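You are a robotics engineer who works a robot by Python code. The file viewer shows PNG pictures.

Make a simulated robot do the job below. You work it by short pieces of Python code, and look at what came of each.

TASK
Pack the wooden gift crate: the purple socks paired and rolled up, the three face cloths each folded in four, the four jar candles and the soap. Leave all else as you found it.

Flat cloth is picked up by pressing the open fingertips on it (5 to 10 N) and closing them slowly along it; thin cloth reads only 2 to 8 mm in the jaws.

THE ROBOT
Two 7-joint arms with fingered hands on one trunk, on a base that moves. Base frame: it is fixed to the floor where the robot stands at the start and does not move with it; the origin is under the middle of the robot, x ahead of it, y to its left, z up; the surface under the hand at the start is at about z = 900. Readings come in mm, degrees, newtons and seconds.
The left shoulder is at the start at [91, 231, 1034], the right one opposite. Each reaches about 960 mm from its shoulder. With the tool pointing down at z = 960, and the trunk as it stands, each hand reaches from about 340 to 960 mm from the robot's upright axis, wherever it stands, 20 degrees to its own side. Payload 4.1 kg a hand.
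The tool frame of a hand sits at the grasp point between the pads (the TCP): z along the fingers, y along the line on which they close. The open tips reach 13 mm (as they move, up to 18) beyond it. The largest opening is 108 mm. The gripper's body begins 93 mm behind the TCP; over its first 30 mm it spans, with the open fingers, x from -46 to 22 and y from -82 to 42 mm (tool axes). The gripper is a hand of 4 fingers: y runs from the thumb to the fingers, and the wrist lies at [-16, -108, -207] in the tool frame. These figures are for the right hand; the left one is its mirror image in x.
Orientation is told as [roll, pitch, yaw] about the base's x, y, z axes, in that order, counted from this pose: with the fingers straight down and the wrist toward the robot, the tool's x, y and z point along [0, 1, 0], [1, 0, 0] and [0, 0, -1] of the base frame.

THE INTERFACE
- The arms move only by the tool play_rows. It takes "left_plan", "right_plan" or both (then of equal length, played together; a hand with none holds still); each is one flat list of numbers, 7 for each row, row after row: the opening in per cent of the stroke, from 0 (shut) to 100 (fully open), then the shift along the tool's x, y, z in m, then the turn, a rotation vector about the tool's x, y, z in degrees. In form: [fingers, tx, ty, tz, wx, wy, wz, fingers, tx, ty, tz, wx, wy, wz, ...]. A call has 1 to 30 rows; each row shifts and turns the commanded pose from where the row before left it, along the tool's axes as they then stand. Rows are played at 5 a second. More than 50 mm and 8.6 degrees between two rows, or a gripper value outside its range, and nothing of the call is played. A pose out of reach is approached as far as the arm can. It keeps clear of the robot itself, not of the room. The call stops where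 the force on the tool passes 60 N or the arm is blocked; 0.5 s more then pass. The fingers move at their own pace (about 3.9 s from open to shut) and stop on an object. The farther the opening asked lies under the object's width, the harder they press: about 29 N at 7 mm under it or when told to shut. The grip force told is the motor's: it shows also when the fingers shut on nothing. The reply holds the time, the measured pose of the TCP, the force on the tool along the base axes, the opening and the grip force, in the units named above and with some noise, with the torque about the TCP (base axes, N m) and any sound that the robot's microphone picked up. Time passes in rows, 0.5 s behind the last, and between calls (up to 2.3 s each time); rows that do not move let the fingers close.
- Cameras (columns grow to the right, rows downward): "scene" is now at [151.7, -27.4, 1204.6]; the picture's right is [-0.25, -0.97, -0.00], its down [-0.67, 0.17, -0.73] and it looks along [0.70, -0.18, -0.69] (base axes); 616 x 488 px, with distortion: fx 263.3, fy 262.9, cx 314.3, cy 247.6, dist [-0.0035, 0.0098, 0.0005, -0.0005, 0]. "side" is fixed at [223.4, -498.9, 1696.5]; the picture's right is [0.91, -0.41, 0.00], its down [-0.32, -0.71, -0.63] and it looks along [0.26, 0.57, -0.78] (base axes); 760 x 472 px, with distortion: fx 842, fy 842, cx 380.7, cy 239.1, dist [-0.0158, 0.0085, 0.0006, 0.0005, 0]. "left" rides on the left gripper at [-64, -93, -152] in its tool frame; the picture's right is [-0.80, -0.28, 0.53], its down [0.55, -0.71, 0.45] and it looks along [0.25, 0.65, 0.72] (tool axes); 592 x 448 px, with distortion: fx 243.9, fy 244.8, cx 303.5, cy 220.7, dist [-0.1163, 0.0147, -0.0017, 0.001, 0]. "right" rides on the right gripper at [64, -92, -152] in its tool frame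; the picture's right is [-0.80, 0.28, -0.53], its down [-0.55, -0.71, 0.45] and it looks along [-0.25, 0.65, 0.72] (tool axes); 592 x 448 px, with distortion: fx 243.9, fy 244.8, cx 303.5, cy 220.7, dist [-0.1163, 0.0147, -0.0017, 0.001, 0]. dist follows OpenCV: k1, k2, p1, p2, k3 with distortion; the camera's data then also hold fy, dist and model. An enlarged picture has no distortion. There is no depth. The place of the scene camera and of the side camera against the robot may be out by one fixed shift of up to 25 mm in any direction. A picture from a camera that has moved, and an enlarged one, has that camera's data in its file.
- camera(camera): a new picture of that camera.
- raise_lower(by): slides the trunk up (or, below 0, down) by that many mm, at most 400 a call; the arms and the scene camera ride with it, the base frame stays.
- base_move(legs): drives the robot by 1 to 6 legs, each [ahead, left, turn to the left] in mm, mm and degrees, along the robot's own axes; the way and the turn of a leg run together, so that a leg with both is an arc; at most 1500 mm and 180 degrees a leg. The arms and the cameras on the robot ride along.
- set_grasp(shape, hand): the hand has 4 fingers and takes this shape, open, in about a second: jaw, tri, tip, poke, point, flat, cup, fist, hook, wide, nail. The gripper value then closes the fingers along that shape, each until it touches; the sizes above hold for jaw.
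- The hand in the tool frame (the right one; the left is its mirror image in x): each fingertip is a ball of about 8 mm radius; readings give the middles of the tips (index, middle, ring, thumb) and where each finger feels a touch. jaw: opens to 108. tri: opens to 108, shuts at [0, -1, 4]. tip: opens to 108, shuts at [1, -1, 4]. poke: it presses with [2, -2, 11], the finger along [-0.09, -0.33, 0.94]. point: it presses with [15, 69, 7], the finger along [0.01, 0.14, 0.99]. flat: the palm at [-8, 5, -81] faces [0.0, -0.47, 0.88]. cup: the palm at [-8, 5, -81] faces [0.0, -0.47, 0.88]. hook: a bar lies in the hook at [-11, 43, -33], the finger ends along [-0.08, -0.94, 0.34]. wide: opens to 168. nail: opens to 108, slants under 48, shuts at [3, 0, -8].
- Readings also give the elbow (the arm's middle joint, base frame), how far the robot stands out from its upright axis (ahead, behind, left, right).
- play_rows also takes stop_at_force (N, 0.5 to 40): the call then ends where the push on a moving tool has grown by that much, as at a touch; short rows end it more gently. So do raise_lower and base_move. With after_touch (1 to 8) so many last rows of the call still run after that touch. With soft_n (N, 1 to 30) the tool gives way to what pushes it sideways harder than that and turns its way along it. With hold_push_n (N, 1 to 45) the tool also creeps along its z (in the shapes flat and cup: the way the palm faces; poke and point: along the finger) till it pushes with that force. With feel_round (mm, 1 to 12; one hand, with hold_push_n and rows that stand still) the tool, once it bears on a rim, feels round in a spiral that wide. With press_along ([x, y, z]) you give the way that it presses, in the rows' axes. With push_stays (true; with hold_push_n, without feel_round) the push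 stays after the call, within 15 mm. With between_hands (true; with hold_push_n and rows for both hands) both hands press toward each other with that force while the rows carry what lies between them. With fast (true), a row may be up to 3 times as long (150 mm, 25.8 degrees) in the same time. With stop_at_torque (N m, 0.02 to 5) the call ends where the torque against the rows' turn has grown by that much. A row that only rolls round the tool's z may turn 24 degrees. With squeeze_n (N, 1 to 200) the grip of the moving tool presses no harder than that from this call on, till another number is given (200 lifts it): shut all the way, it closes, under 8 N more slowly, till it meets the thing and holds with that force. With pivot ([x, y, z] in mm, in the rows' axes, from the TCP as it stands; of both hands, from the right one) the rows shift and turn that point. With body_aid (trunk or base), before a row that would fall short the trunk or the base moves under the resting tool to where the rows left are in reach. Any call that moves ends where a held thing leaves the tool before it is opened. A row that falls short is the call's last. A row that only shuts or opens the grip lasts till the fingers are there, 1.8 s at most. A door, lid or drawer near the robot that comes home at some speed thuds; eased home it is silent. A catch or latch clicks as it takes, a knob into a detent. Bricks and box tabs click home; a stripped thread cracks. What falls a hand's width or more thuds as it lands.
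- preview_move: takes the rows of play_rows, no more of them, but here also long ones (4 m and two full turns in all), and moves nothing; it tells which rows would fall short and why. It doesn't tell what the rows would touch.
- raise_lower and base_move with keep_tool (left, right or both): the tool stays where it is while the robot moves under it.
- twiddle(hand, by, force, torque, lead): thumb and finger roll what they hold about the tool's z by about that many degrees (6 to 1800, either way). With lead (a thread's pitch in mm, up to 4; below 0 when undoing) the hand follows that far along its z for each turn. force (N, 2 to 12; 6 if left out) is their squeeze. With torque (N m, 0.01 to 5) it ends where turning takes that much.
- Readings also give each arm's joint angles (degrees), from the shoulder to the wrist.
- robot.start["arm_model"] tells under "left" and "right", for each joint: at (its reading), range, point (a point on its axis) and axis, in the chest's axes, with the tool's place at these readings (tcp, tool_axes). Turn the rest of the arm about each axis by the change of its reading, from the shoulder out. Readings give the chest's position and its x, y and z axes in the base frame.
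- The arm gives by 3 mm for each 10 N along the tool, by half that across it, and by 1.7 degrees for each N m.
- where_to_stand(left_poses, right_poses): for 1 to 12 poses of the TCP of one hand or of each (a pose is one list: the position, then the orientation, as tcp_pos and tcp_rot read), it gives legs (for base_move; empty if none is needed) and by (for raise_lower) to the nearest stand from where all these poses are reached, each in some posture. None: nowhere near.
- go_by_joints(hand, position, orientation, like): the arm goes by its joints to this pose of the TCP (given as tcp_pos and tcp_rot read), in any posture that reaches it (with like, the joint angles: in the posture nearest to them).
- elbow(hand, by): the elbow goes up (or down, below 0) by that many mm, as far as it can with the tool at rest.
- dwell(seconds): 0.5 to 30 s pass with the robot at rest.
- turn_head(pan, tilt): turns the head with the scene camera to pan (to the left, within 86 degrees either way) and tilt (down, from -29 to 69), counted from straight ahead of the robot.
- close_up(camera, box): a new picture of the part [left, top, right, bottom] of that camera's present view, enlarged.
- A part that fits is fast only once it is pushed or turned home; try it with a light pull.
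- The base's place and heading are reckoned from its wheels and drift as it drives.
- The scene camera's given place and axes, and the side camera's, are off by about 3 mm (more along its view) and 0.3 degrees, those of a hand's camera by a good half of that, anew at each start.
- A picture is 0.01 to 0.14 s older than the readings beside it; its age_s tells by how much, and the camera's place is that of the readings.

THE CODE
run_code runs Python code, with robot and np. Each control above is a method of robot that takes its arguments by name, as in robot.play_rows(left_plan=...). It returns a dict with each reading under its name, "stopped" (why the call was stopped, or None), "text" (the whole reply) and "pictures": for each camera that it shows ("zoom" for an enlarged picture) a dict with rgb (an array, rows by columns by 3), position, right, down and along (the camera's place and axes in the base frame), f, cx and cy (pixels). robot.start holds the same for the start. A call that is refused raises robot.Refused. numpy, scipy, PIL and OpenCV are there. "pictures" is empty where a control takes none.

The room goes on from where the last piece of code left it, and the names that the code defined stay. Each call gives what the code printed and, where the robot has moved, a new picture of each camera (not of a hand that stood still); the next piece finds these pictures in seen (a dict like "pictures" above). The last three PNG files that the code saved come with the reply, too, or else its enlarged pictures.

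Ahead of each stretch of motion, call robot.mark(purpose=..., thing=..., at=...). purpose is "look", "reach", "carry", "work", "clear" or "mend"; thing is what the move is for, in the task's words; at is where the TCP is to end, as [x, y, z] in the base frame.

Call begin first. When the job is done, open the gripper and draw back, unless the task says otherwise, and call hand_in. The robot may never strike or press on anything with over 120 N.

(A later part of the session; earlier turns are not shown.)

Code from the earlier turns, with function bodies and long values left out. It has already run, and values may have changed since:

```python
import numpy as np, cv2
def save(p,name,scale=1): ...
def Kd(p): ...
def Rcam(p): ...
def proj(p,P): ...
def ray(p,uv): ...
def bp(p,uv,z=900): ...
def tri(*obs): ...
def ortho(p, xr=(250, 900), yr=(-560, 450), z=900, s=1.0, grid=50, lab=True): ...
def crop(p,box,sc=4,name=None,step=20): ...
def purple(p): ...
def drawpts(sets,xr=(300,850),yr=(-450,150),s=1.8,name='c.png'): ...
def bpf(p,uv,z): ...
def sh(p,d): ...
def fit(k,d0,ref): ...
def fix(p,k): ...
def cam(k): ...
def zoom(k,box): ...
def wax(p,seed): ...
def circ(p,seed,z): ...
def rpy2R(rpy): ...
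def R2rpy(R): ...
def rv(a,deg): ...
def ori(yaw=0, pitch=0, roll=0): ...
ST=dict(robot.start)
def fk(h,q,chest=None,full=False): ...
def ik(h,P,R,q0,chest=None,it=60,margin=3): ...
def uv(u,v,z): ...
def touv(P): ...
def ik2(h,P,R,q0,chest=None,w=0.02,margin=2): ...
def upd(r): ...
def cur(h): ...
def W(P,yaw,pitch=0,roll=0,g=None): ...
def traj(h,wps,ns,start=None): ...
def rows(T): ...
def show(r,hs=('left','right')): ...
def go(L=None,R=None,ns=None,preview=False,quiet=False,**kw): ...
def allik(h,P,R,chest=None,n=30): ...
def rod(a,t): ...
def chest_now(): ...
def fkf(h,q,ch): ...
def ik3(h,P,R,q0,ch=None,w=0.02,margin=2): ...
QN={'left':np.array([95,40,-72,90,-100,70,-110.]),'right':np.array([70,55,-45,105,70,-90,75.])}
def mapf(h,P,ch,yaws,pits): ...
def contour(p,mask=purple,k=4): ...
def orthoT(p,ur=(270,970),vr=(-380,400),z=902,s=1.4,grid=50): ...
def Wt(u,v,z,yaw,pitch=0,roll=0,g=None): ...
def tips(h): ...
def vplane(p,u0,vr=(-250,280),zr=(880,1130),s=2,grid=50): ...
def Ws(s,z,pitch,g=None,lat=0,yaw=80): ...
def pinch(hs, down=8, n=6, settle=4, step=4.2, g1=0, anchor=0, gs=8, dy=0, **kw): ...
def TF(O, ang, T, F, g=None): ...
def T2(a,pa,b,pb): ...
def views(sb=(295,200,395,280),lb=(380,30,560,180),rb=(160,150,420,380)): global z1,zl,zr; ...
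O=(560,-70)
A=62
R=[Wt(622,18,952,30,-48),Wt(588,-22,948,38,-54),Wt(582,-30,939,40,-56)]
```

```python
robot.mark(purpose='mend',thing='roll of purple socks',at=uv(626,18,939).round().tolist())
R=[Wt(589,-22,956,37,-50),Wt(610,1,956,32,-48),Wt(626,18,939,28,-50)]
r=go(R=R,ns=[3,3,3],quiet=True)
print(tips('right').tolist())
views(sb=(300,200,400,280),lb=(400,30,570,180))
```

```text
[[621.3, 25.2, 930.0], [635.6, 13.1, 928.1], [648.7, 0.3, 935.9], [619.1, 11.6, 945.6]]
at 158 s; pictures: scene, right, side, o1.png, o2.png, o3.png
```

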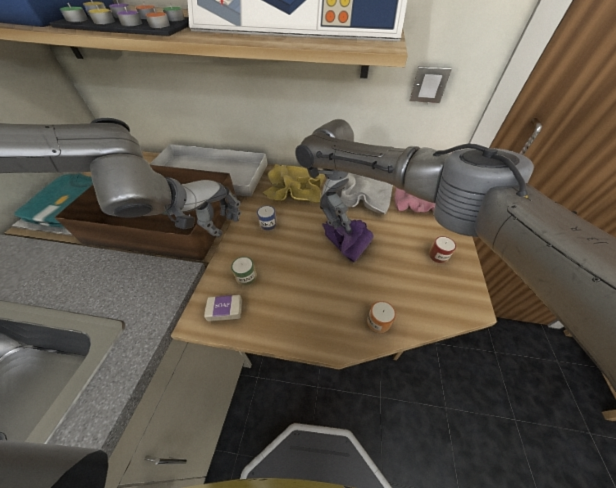

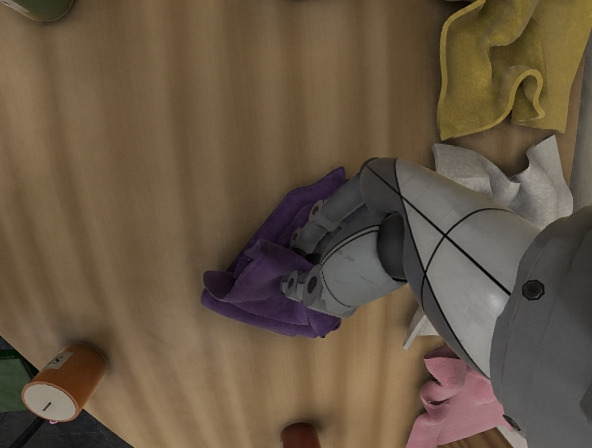

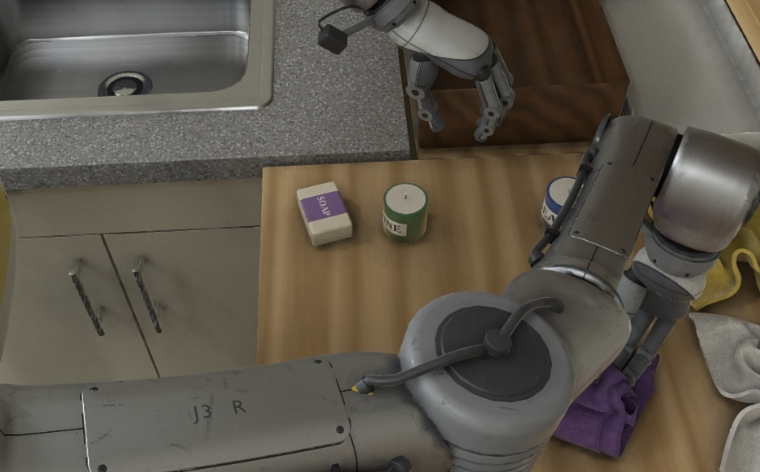

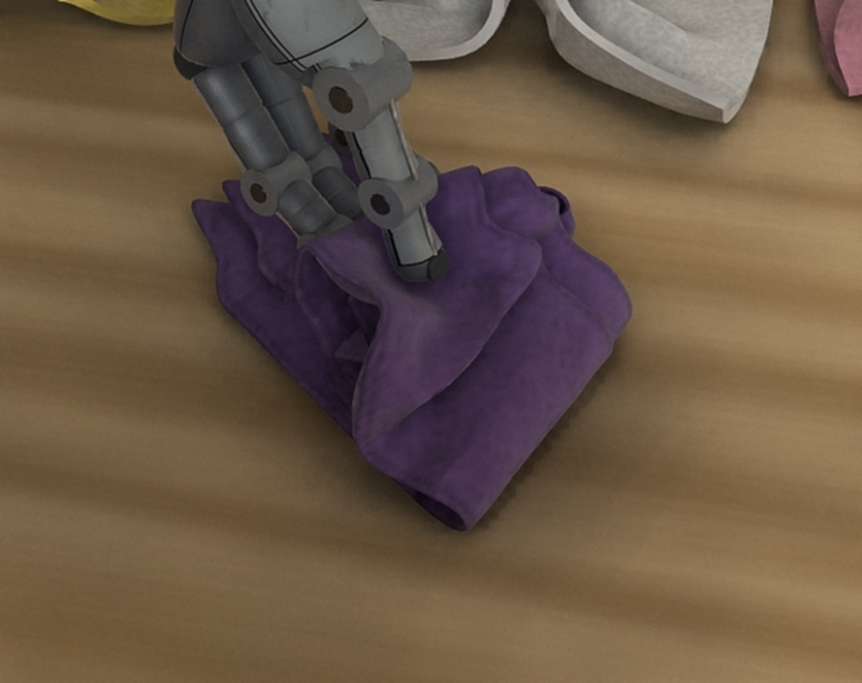

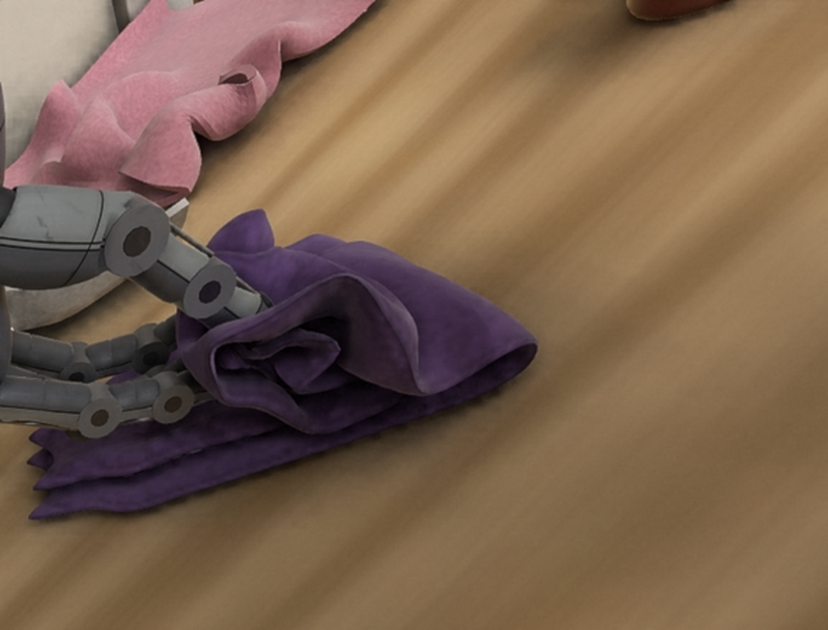

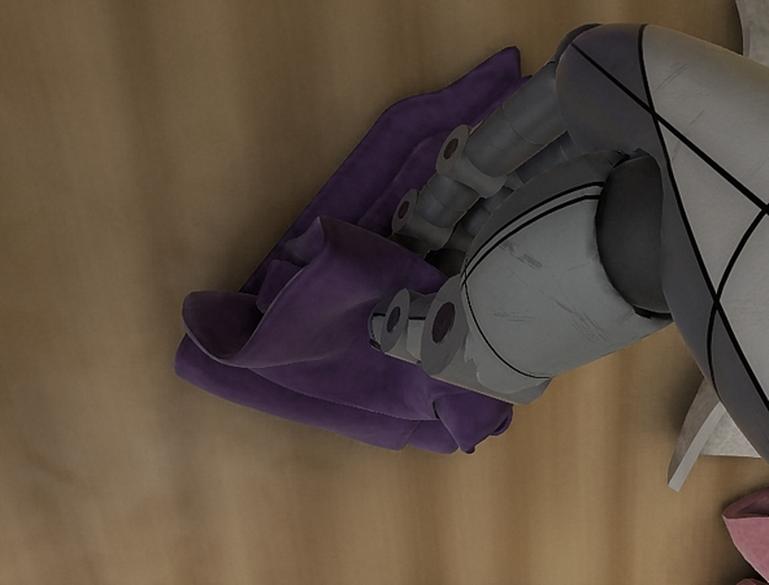

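```python
robot.mark(purpose='work',thing='roll up the purple socks',at=uv(636,30,935).round().tolist())
O=(626,18); A=48
R=[TF(O,A,(-19,954),(2,927)),TF(O,A,(-27,945),(6,925)),TF(O,A,(-25,939),(26,924)),TF(O,A,(-23,938),(56,925))]
r=go(R=R,ns=[3,4,4,5])
print(tips('right').tolist())
views(sb=(300,200,400,280),lb=(400,30,570,180))
save(orthoT(zoom('scene',[290,195,440,305]),ur=(480,760),vr=(-130,170),s=3,z=915),'o3.png')
```

```text
t 162.5 stopped: None
  right pos [609.7, -189.6, 935.1] uv [637.8  30.4] rot [-0.2, 8.0, 28.1] F [-1.4, 1.9, -1.6] open 60.5 grip 0.0 q [ 65  35 -74  96  56 -58  34]
  | right joints allow a turn about the tool's z of: [150.0, -90.0]
[[656.5, 64.6, 925.7], [670.4, 52.0, 925.9], [684.2, 40.5, 930.3], [615.2, -1.8, 937.0]]
at 165 s; pictures: scene, right, side, o1.png, o2.png, o3.png
```

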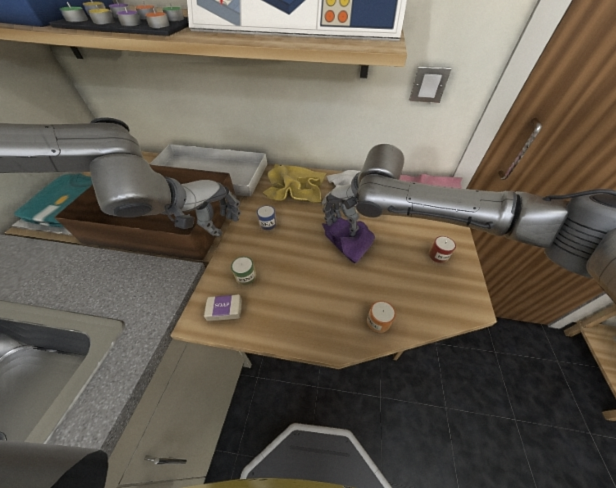

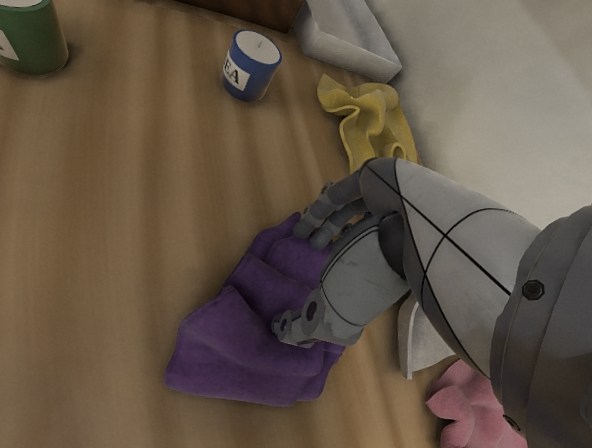

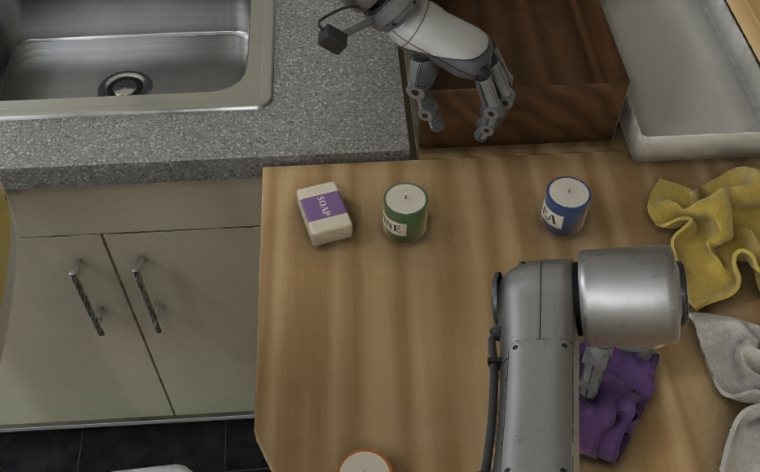

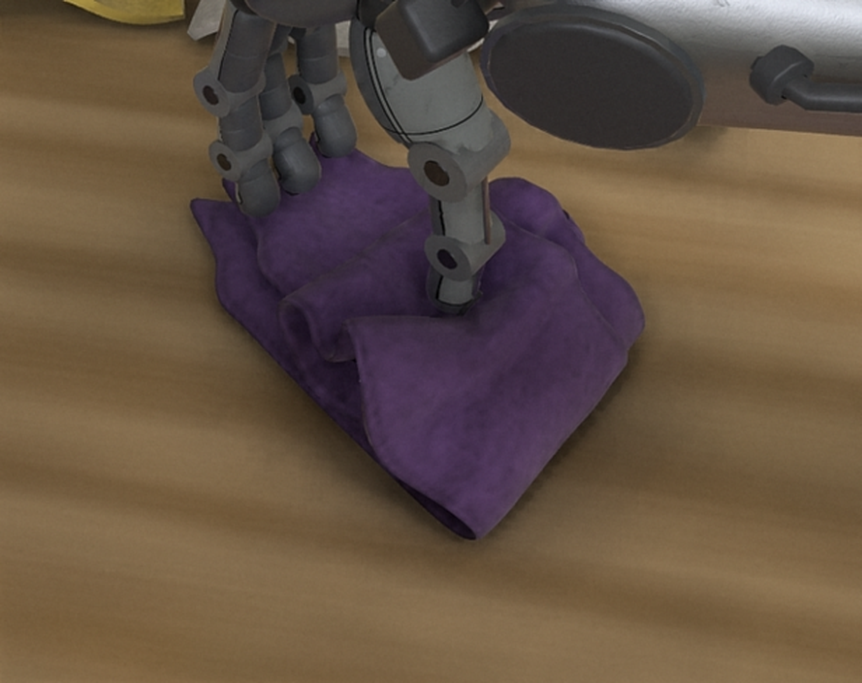

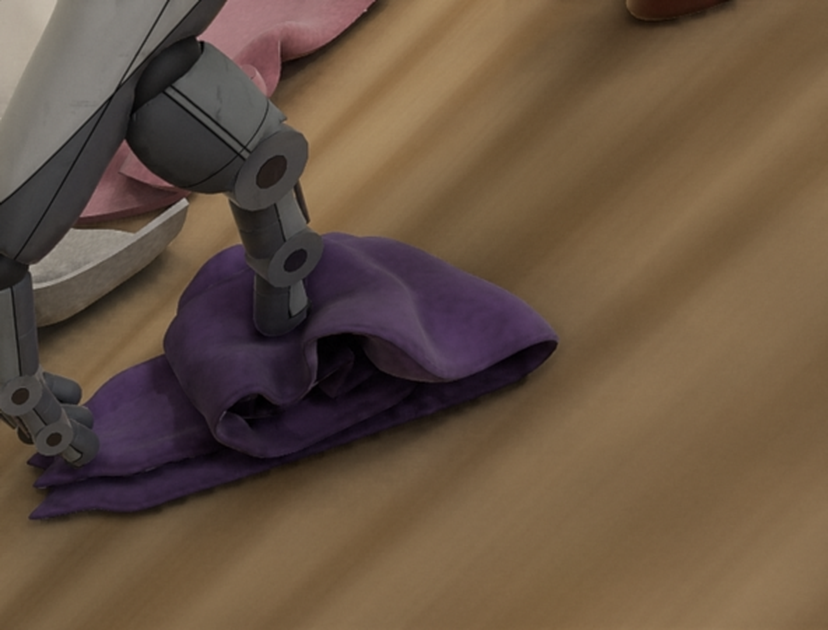

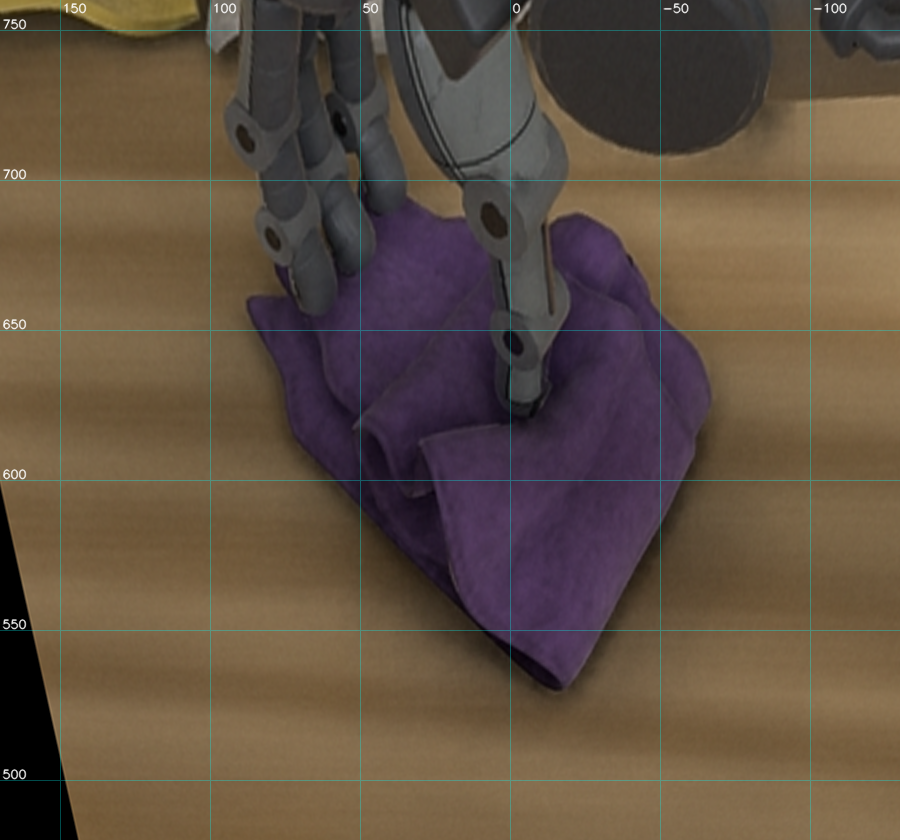

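```python
ch=chest_now(); QN['left']=np.array(ST['left_joint angles']); QN['right']=np.array([60,35,-55,95,65,-70,30.])
for P in [uv(560,660,935),uv(665,665,925),uv(600,560,930),uv(670,430,935),uv(570,430,935),uv(600,620,1050),uv(600,20,930),uv(602,-238,935),uv(385,-78,935)]:
    mapf('left',P,ch,[-65,-45,-20,0,20,45,70,95],[15,0,-15,-30])
for P in [uv(560,430,935),uv(560,430,1040)]:
    mapf('right',P,ch,[-20,0,20,45,70,95],[25,15,0,-15])
```

```text
left [560. 660. 935.]  yaw:  -65  -45  -20    0   20   45   70   95
      pitch   15                  8   10   22   29   16   21   31   22
      pitch    0                  2    2    .    9   51   43   41   29
      pitch  -15                  .    .    .    .   24   54   46   37
      pitch  -30                  .    .    .    .    5   33   40   41
left [665. 665. 925.]  yaw:  -65  -45  -20    0   20   45   70   95
      pitch   15                  .    .   17   18   26   27   33    .
      pitch    0                  .    .    .    .   31   40   25    .
      pitch  -15                  .    .    .    .    2   13    4    .
      pitch  -30                  .    .    .    .    .    .    .    .
left [600. 560. 930.]  yaw:  -65  -45  -20    0   20   45   70   95
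      pitch   15                  8   14   38   17   13   21   26   17
      pitch    0                  2    2    .   38   40   39   34   24
      pitch  -15                  .    .    .   14   41   51   41   32
      pitch  -30                  .    .    .    2   21   45   43   40
left [670. 430. 935.]  yaw:  -65  -45  -20    0   20   45   70   95
      pitch   15                 11   21   28   13   15   27   21   13
      pitch    0                  3    .   17   43   37   39   28   19
      pitch  -15                  .    .    2   29   52   43   34   27
      pitch  -30                  .    .    .   11   33   41   38   36
left [570. 430. 935.]  yaw:  -65  -45  -20    0   20   45   70   95
      pitch   15                 11   26   16    6   10   23   17   13
      pitch    0                  2    .   38   33   31   33   25   20
      pitch  -15                  .    .   16   44   53   42   34   29
      pitch  -30                  .    .    5   26   48   46   43   41
left [ 600.  620. 1050.]  yaw:  -65  -45  -20    0   20   45   70   95
      pitch   15                  2    3    .   44   29   29   24   15
      pitch    0                  .    .    .   15   47   45   30   20
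      pitch  -15                  .    .    .    2   27   43   34   25
      pitch  -30                  .    .    .    .   12   34   32   30
left [600.  20. 930.]  yaw:  -65  -45  -20    0   20   45   70   95
      pitch   15                 29   10    9   19   20   14    6    .
      pitch    0                 17   35   28   31   27   20   15    9
      pitch  -15                  3   30   48   40   33   27   23   21
      pitch  -30                  .   16   42   39   37   34   33   32
left [ 602. -238.  935.]  yaw:  -65  -45  -20    0   20   45   70   95
      pitch   15                 27   16   14    3    .    .    .    .
      pitch    0                 17   21   14    6    .    .    .    .
      pitch  -15                  .   12    9    4    .    .    .    .
      pitch  -30                  .    .    .    .    .    .    .    .
left [385. -78. 935.]  yaw:  -65  -45  -20    0   20   45   70   95
      pitch   15                  2    2   13   13   13   10    9    7
      pitch    0                 23   20   22   19   19   20   20   20
      pitch  -15                 38   37   31   27   25   25   26   30
      pitch  -30                 37   40   38   35   33   31   31   31
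right [560. 430. 935.]  yaw:  -20    0   20   45   70   95
      pitch   25                  .    .    8   11    5    .
      pitch   15                  .    .    6   10    .    .
      pitch    0                  .    .    .    .    .    .
      pitch  -15                  .    .    .    .    .    .
right [ 560.  430. 1040.]  yaw:  -20    0   20   45   70   95
      pitch   25                  .    6   12   16   14    .
      pitch   15                  .    5   11   15   11    .
      pitch    0                  .    2    6    7    .    .
      pitch  -15                  .    .    .    .    .    .
at 165 s; pictures: none, as the robot has not moved
```

```python
O=(577,-41); A=58
R=[TF(O,52,(52,953),(130,945)),TF(O,A,(10,950),(78,960)),TF(O,A,(-12,932),(54,957)),TF(O,A,(-12,910),(54,929))]
r=go(R=R,ns=[2,4,2,3],quiet=True)
print(tips('right').tolist(),ST['right_ft_force'])
R=[TF(O,A,(8,912),(54,929)),TF(O,A,(24,921),(53,928),g=0),TF(O,A,(24,922),(53,928),g=0)]
r=go(R=R,ns=[4,5,2],squeeze_n=11)
print(tips('right').tolist())
views(sb=(300,200,400,280),lb=(400,30,570,180))
```

```text
[[598.5, 9.0, 929.6], [614.0, -1.3, 929.5], [628.9, -10.2, 933.7], [574.3, -52.6, 910.7]] [0.9, 0.4, 1.9]
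t 171.0 stopped: None
  right pos [557.9, -212.4, 927.5] uv [596.9  -8.8] rot [0.2, -12.8, 37.8] F [0.5, 1.5, -0.1] open 21.2 grip 10.7 q [ 49  47 -69 110  41 -36  28]
  | right joints allow a turn about the tool's z of: [110.0, -20.0]
[[598.9, 10.3, 928.2], [614.7, 1.0, 928.0], [629.1, -11.5, 930.1], [590.8, -16.9, 923.5]]
at 171 s; pictures: scene, right, side, o1.png, o2.png, o3.png
```

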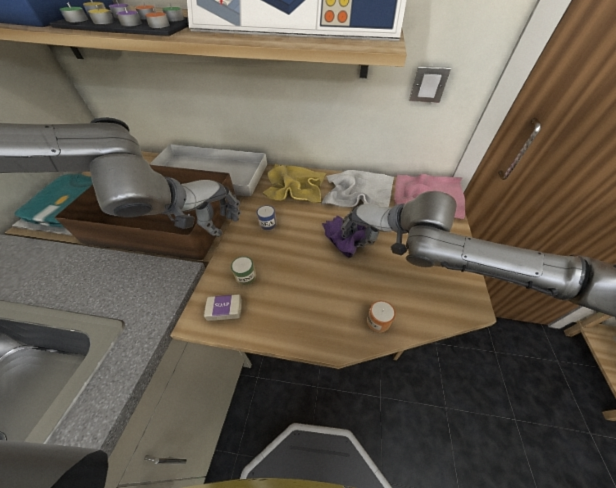

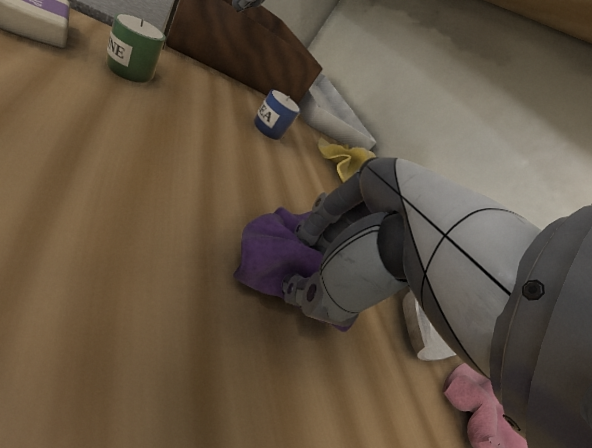

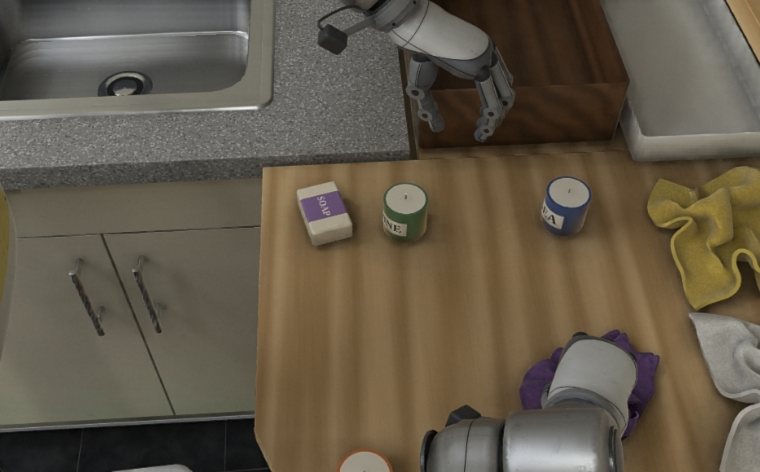

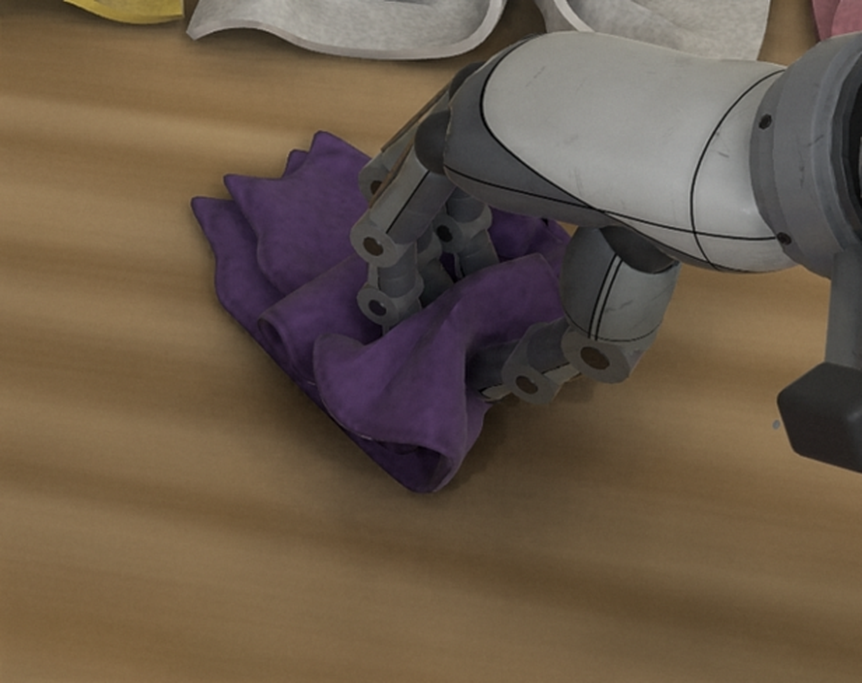

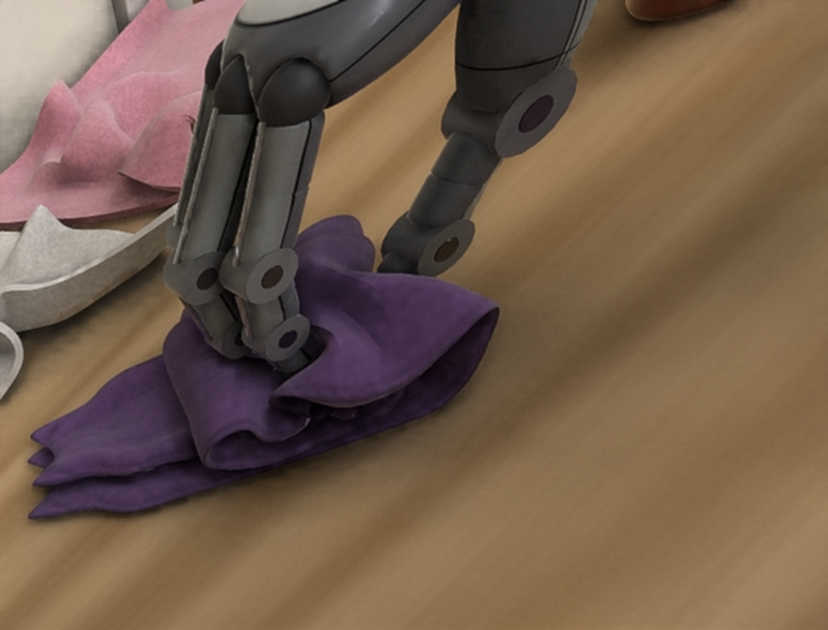

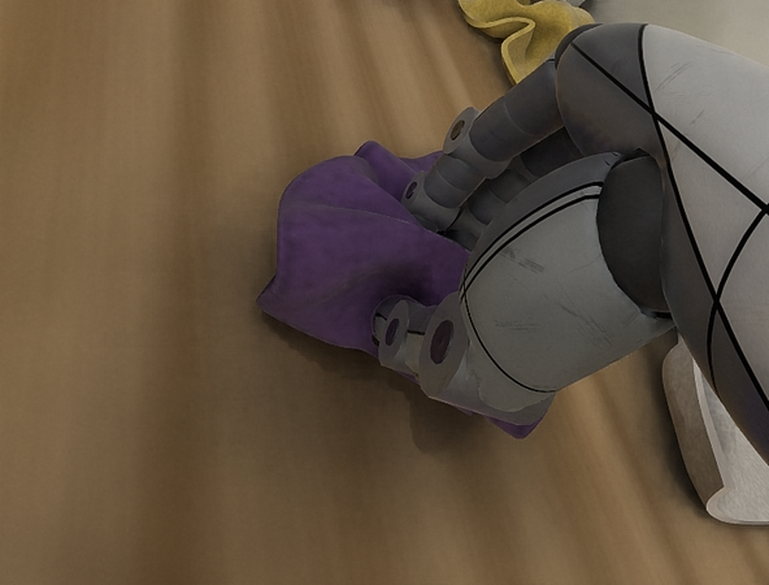

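```python
R=[Wt(580,-45,929,46,12),Wt(566,-74,930,54,10),Wt(569,-66,950,54,-6),Wt(577,-42,968,53,-24),Wt(587,-10,964,52,-42),Wt(594,14,942,52,-56)]
r=go(R=R,ns=[3,3,3,4,4,4])
print(tips('right').tolist())
views(sb=(300,205,400,285),lb=(410,40,580,190))
```

```text
t 175.7 stopped: None
  right pos [562.8, -189.8, 941.5] uv [593.8  14.1] rot [-0.1, 56.3, 52.3] F [-2.4, 1.8, -3.3] open 11.0 grip 10.8 q [ 88  11 -97  64  97 -86  -1]
  | right joints allow a turn about the tool's z of: [110.0, -30.0]
[[586.5, 20.5, 928.0], [605.0, 14.5, 929.2], [622.1, 10.2, 933.3], [591.5, 5.5, 949.6]]
at 176 s; pictures: scene, right, side, o1.png, o2.png, o3.png
```

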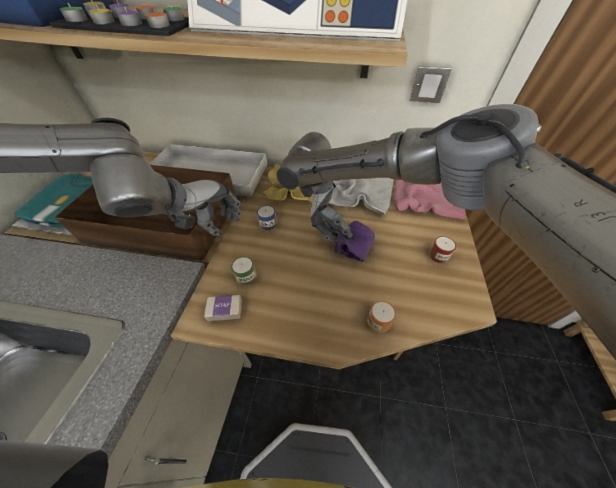

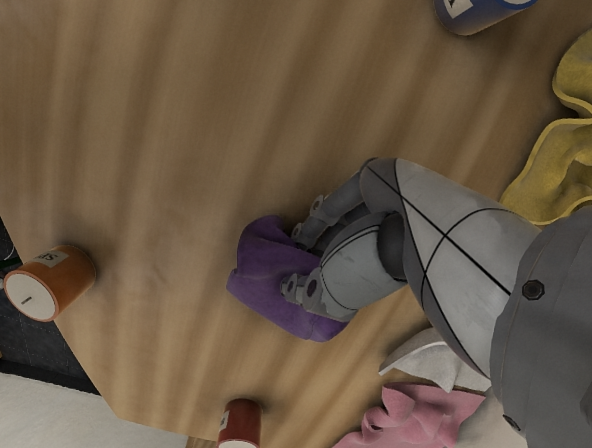

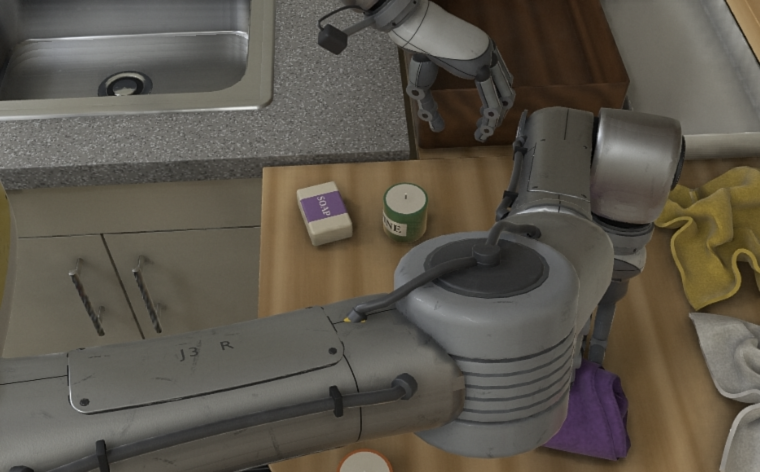

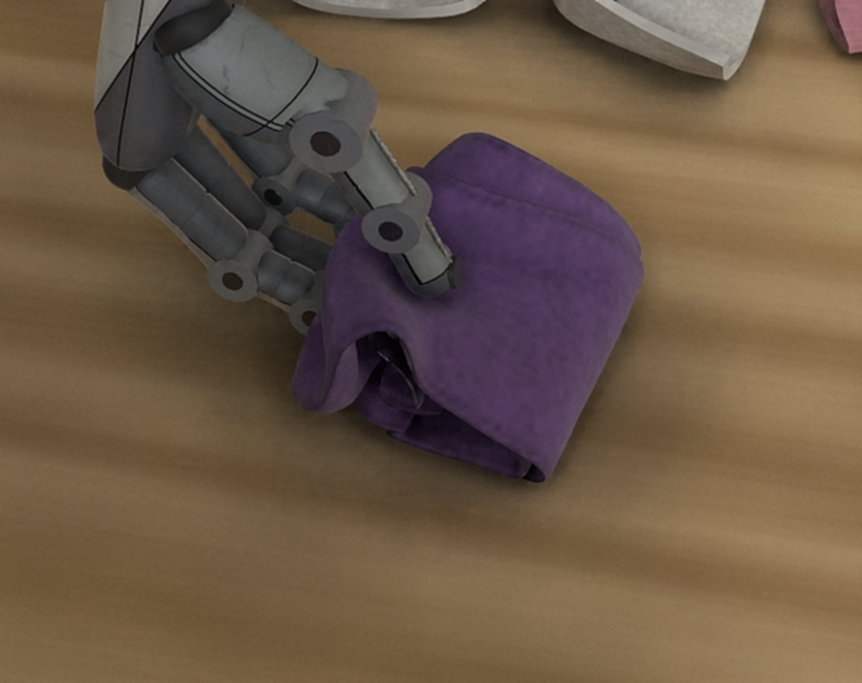

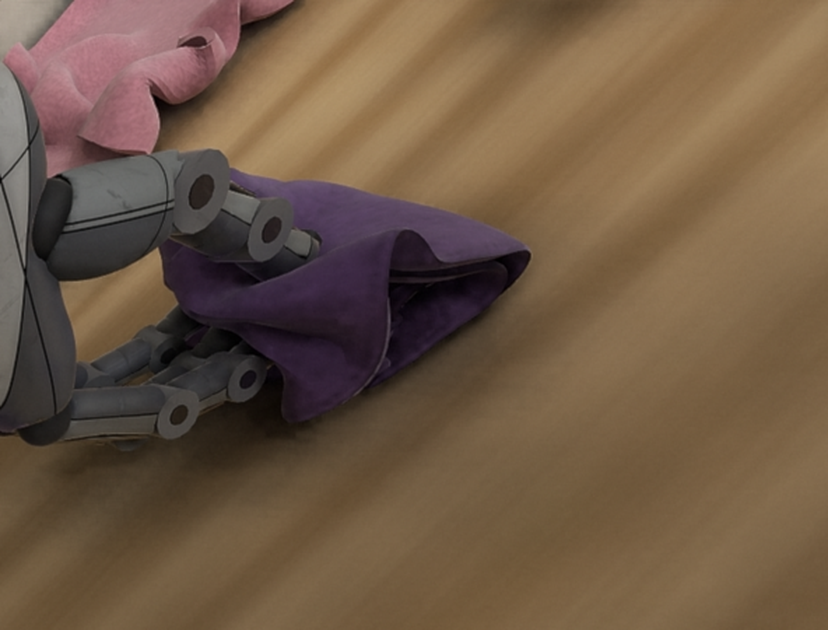

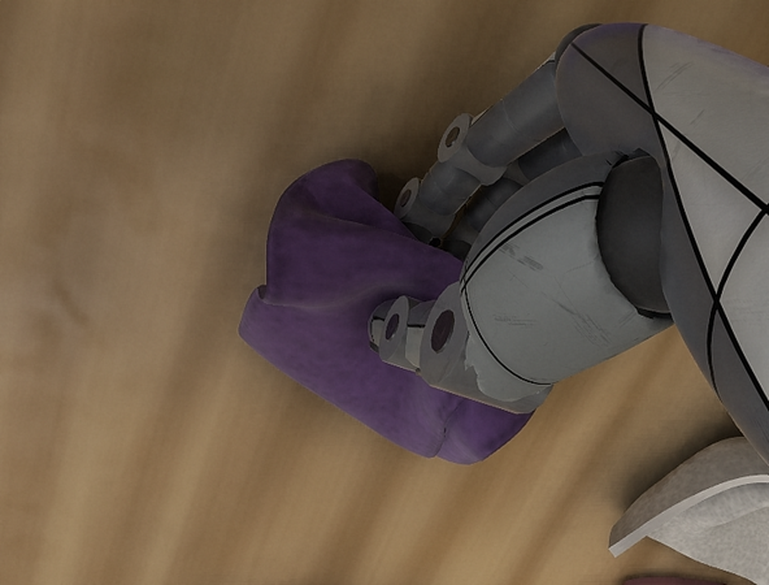

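```python
O=(594,14); A=72
R=[TF(O,A,(-19,956),(2,924)),TF(O,A,(-27,947),(7,920)),TF(O,A,(-25,941),(27,918)),TF(O,A,(-24,940),(54,920))]
r=go(R=R,ns=[3,4,4,4],quiet=True)
robot.mark(purpose='clear',thing='roll of purple socks',at=uv(630,-170,1010).round().tolist())
R=[TF(O,A,(-26,975),(58,962)),Wt(598,-20,1005,35,-2,0,60),Wt(630,-170,1010,0,5,0,45)]
r=go(R=R,ns=[3,4,7])
z1=zoom('scene',[305,205,395,278]); save(z1,'o1.png',1.4)
zl=zoom('left',[410,40,580,190]); save(zl,'o2.png',1.4)
zs=zoom('side',[500,340,700,472]); save(zs,'o3.png',1.2)
```

```text
t 183.5 stopped: None
  right pos [534.8, -375.4, 1009.6] uv [ 630.9 -169.8] rot [0.2, -5.2, 0.0] F [1.1, 3.0, -1.0] open 48.4 grip 0.1 q [ 59  66 -75 120  34 -53  69]
  | right joints allow a turn about the tool's z of: [110.0, -40.0]
at 184 s; pictures: scene, right, side, o1.png, o2.png, o3.png
```

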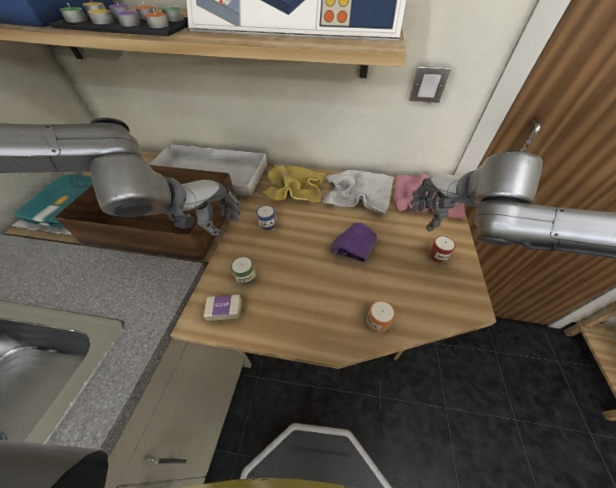

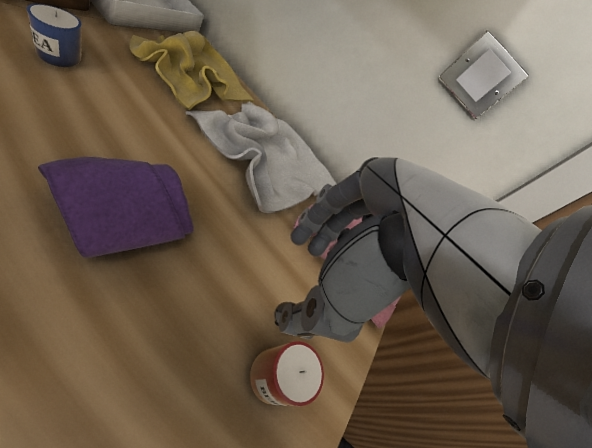

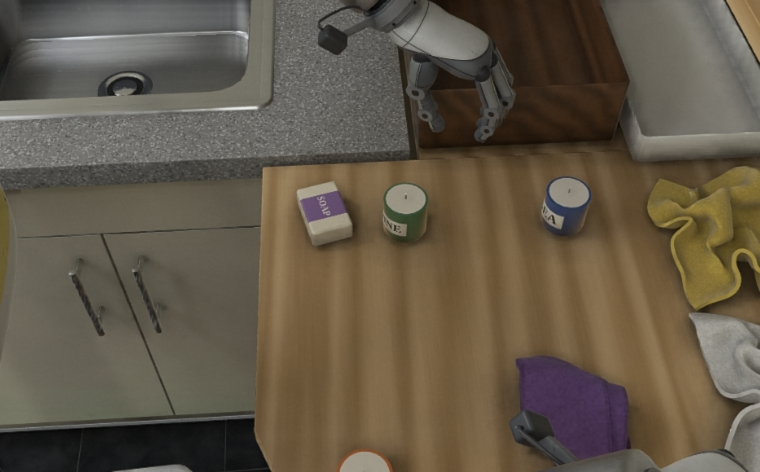

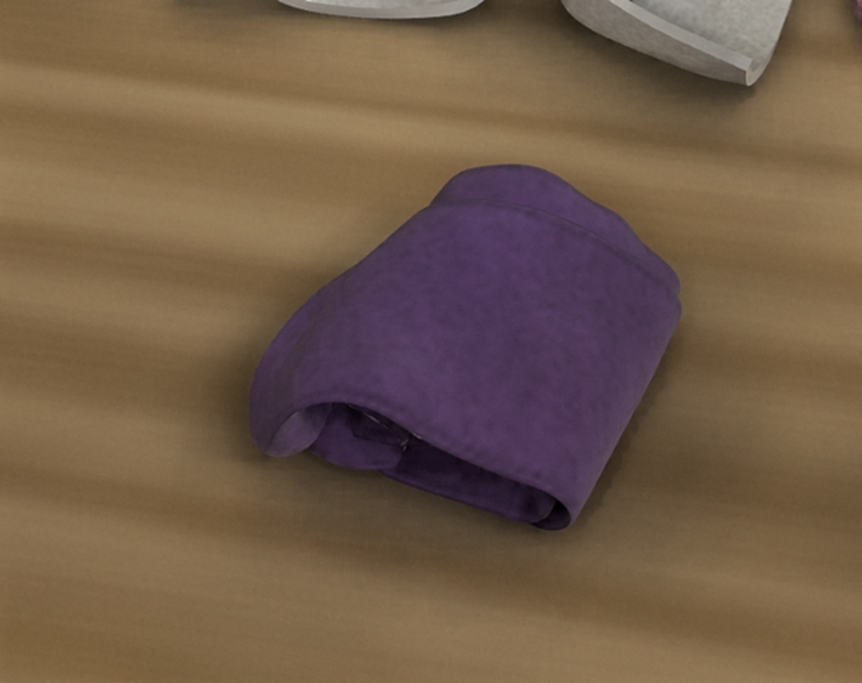

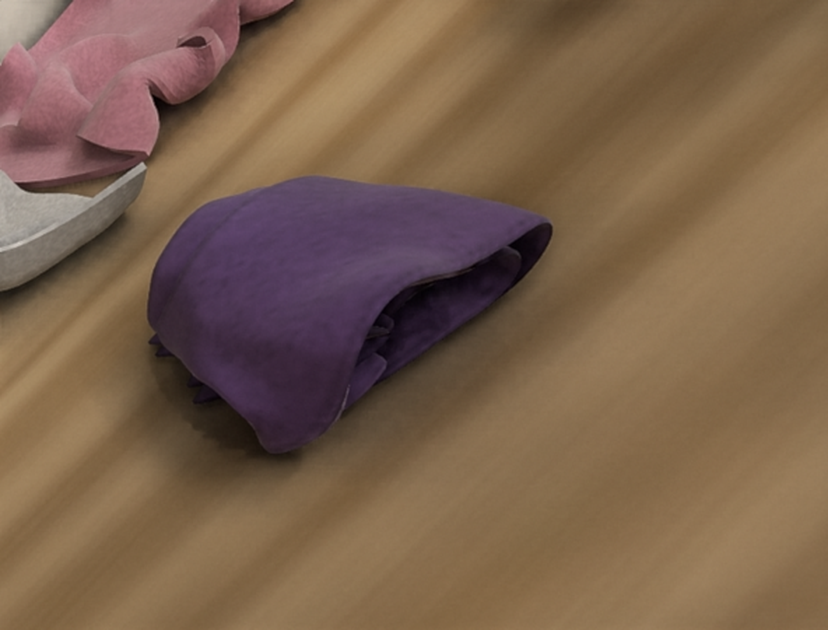

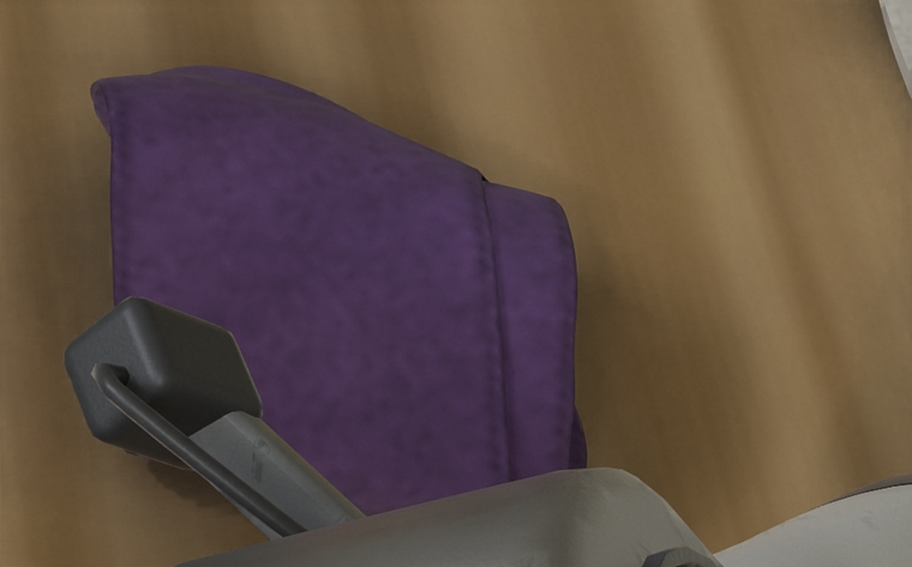

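```python
save(np.hstack([orthoT(z1,ur=(520,690),vr=(-90,80),s=3.5,z=915),orthoT(zoom('right',[20,130,220,280]),ur=(520,690),vr=(-90,80),s=3.5,z=915)]),'o1.png')
print('toe tips',touv(bp(zl,np.array([(150,342),(195,402),(185,385)])/1.4,904)).tolist())
print('corner',touv(bp(zl,np.array([(275,452)])/1.4,903)).tolist())
zc=zoom('side',[400,0,650,160]); crop(zc,[0,0,760,472],1.5,'o2.png',step=50)
zc2=zoom('scene',[45,140,255,280]); crop(zc2,[0,0,616,488],1.8,'o3.png',step=50)
```

```text
toe tips [[657.1, -5.5, 904.0], [612.9, 26.0, 904.0], [623.4, 17.6, 904.0]]
corner [[568.9, 44.1, 903.0]]
at 184 s; pictures: o1.png, o2.png, o3.png
```

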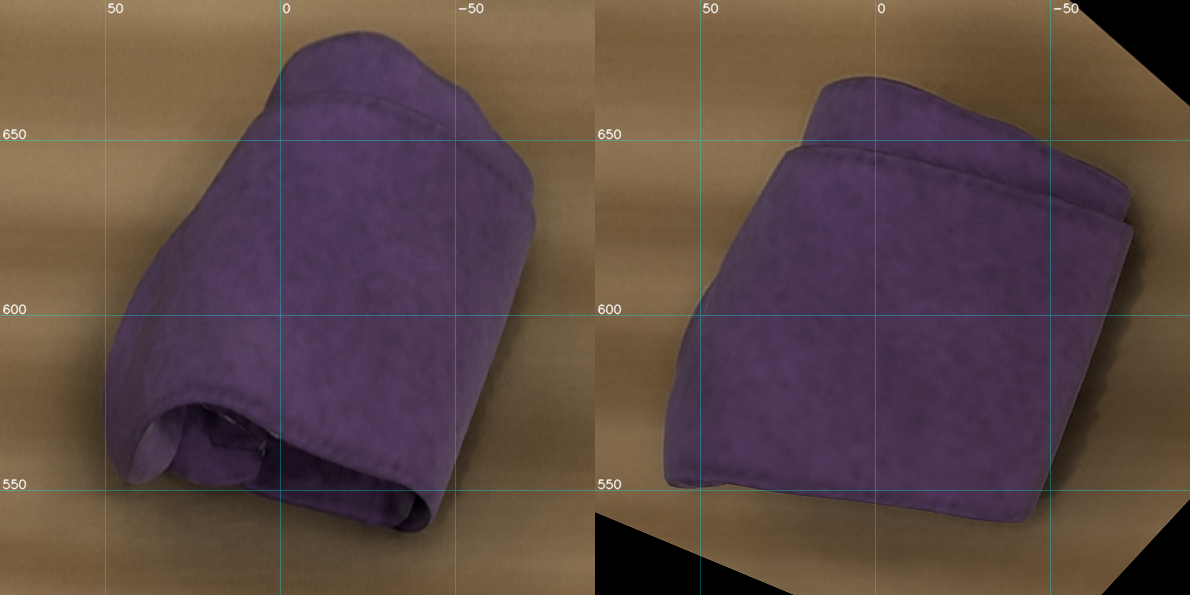

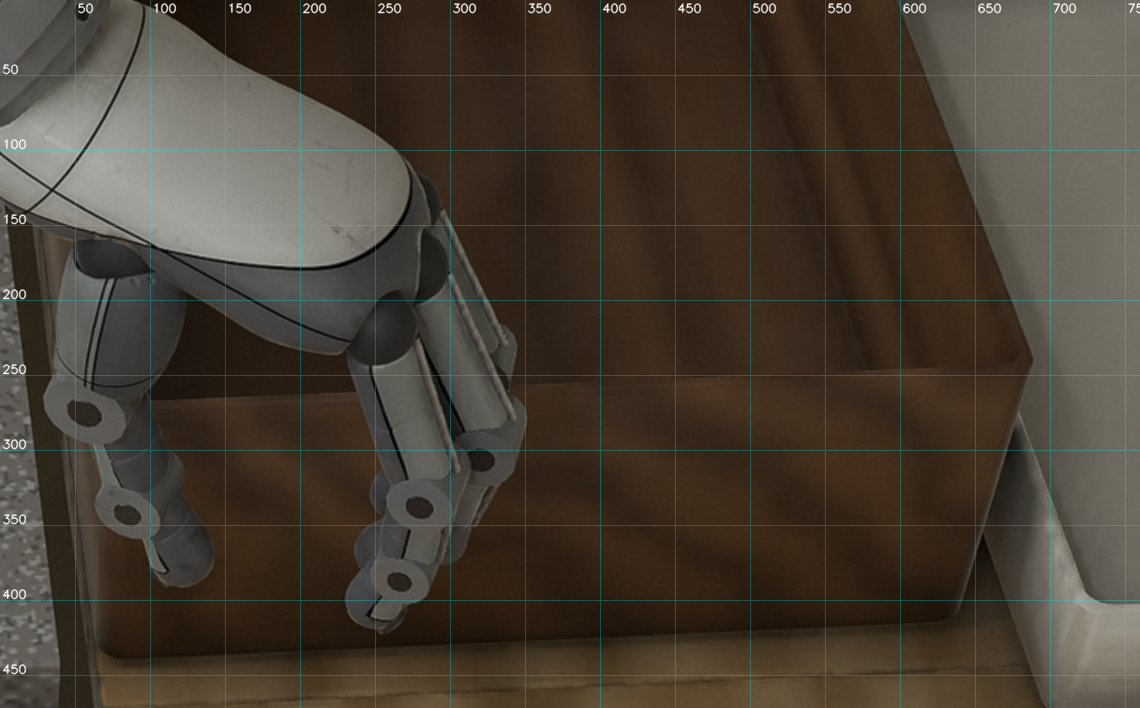

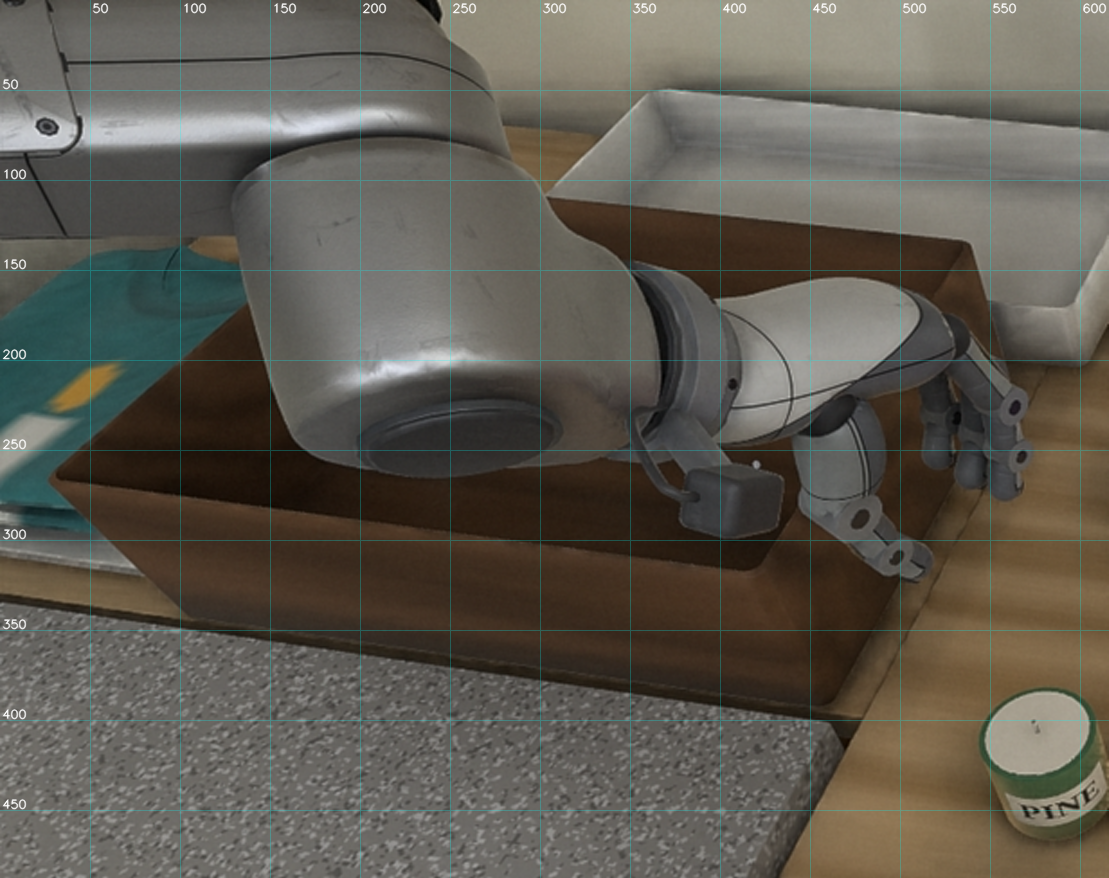

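```python
L=[Wt(570,140,1012,5,4,0,68),Wt(610,-12,978,46,1,0,94),Wt(612,-20,914,48,1,0,94)]
R=[Wt(615,-300,1010,-12,5,0,42),Wt(600,-370,1010,-20,5,0,36),Wt(600,-370,1010,-20,5,0,36)]
go(L=L,R=R,ns=[8,8,5],preview=True)
```

```text
left max step 27.8 max turn 7.2
right max step 22.1 max turn 2.0
every row is in reach
left fingertips at the last pose, as now bent (base frame): [[593.0, -214.0, 910.0], [578.0, -202.0, 910.0], [566.0, -190.0, 914.0], [550.0, -246.0, 910.0]]
right fingertips at the last pose, as now bent (base frame): [[471.0, -556.0, 1009.0], [465.0, -574.0, 1009.0], [459.0, -591.0, 1013.0], [406.0, -545.0, 1004.0]]
at 184 s; pictures: scene, side
```

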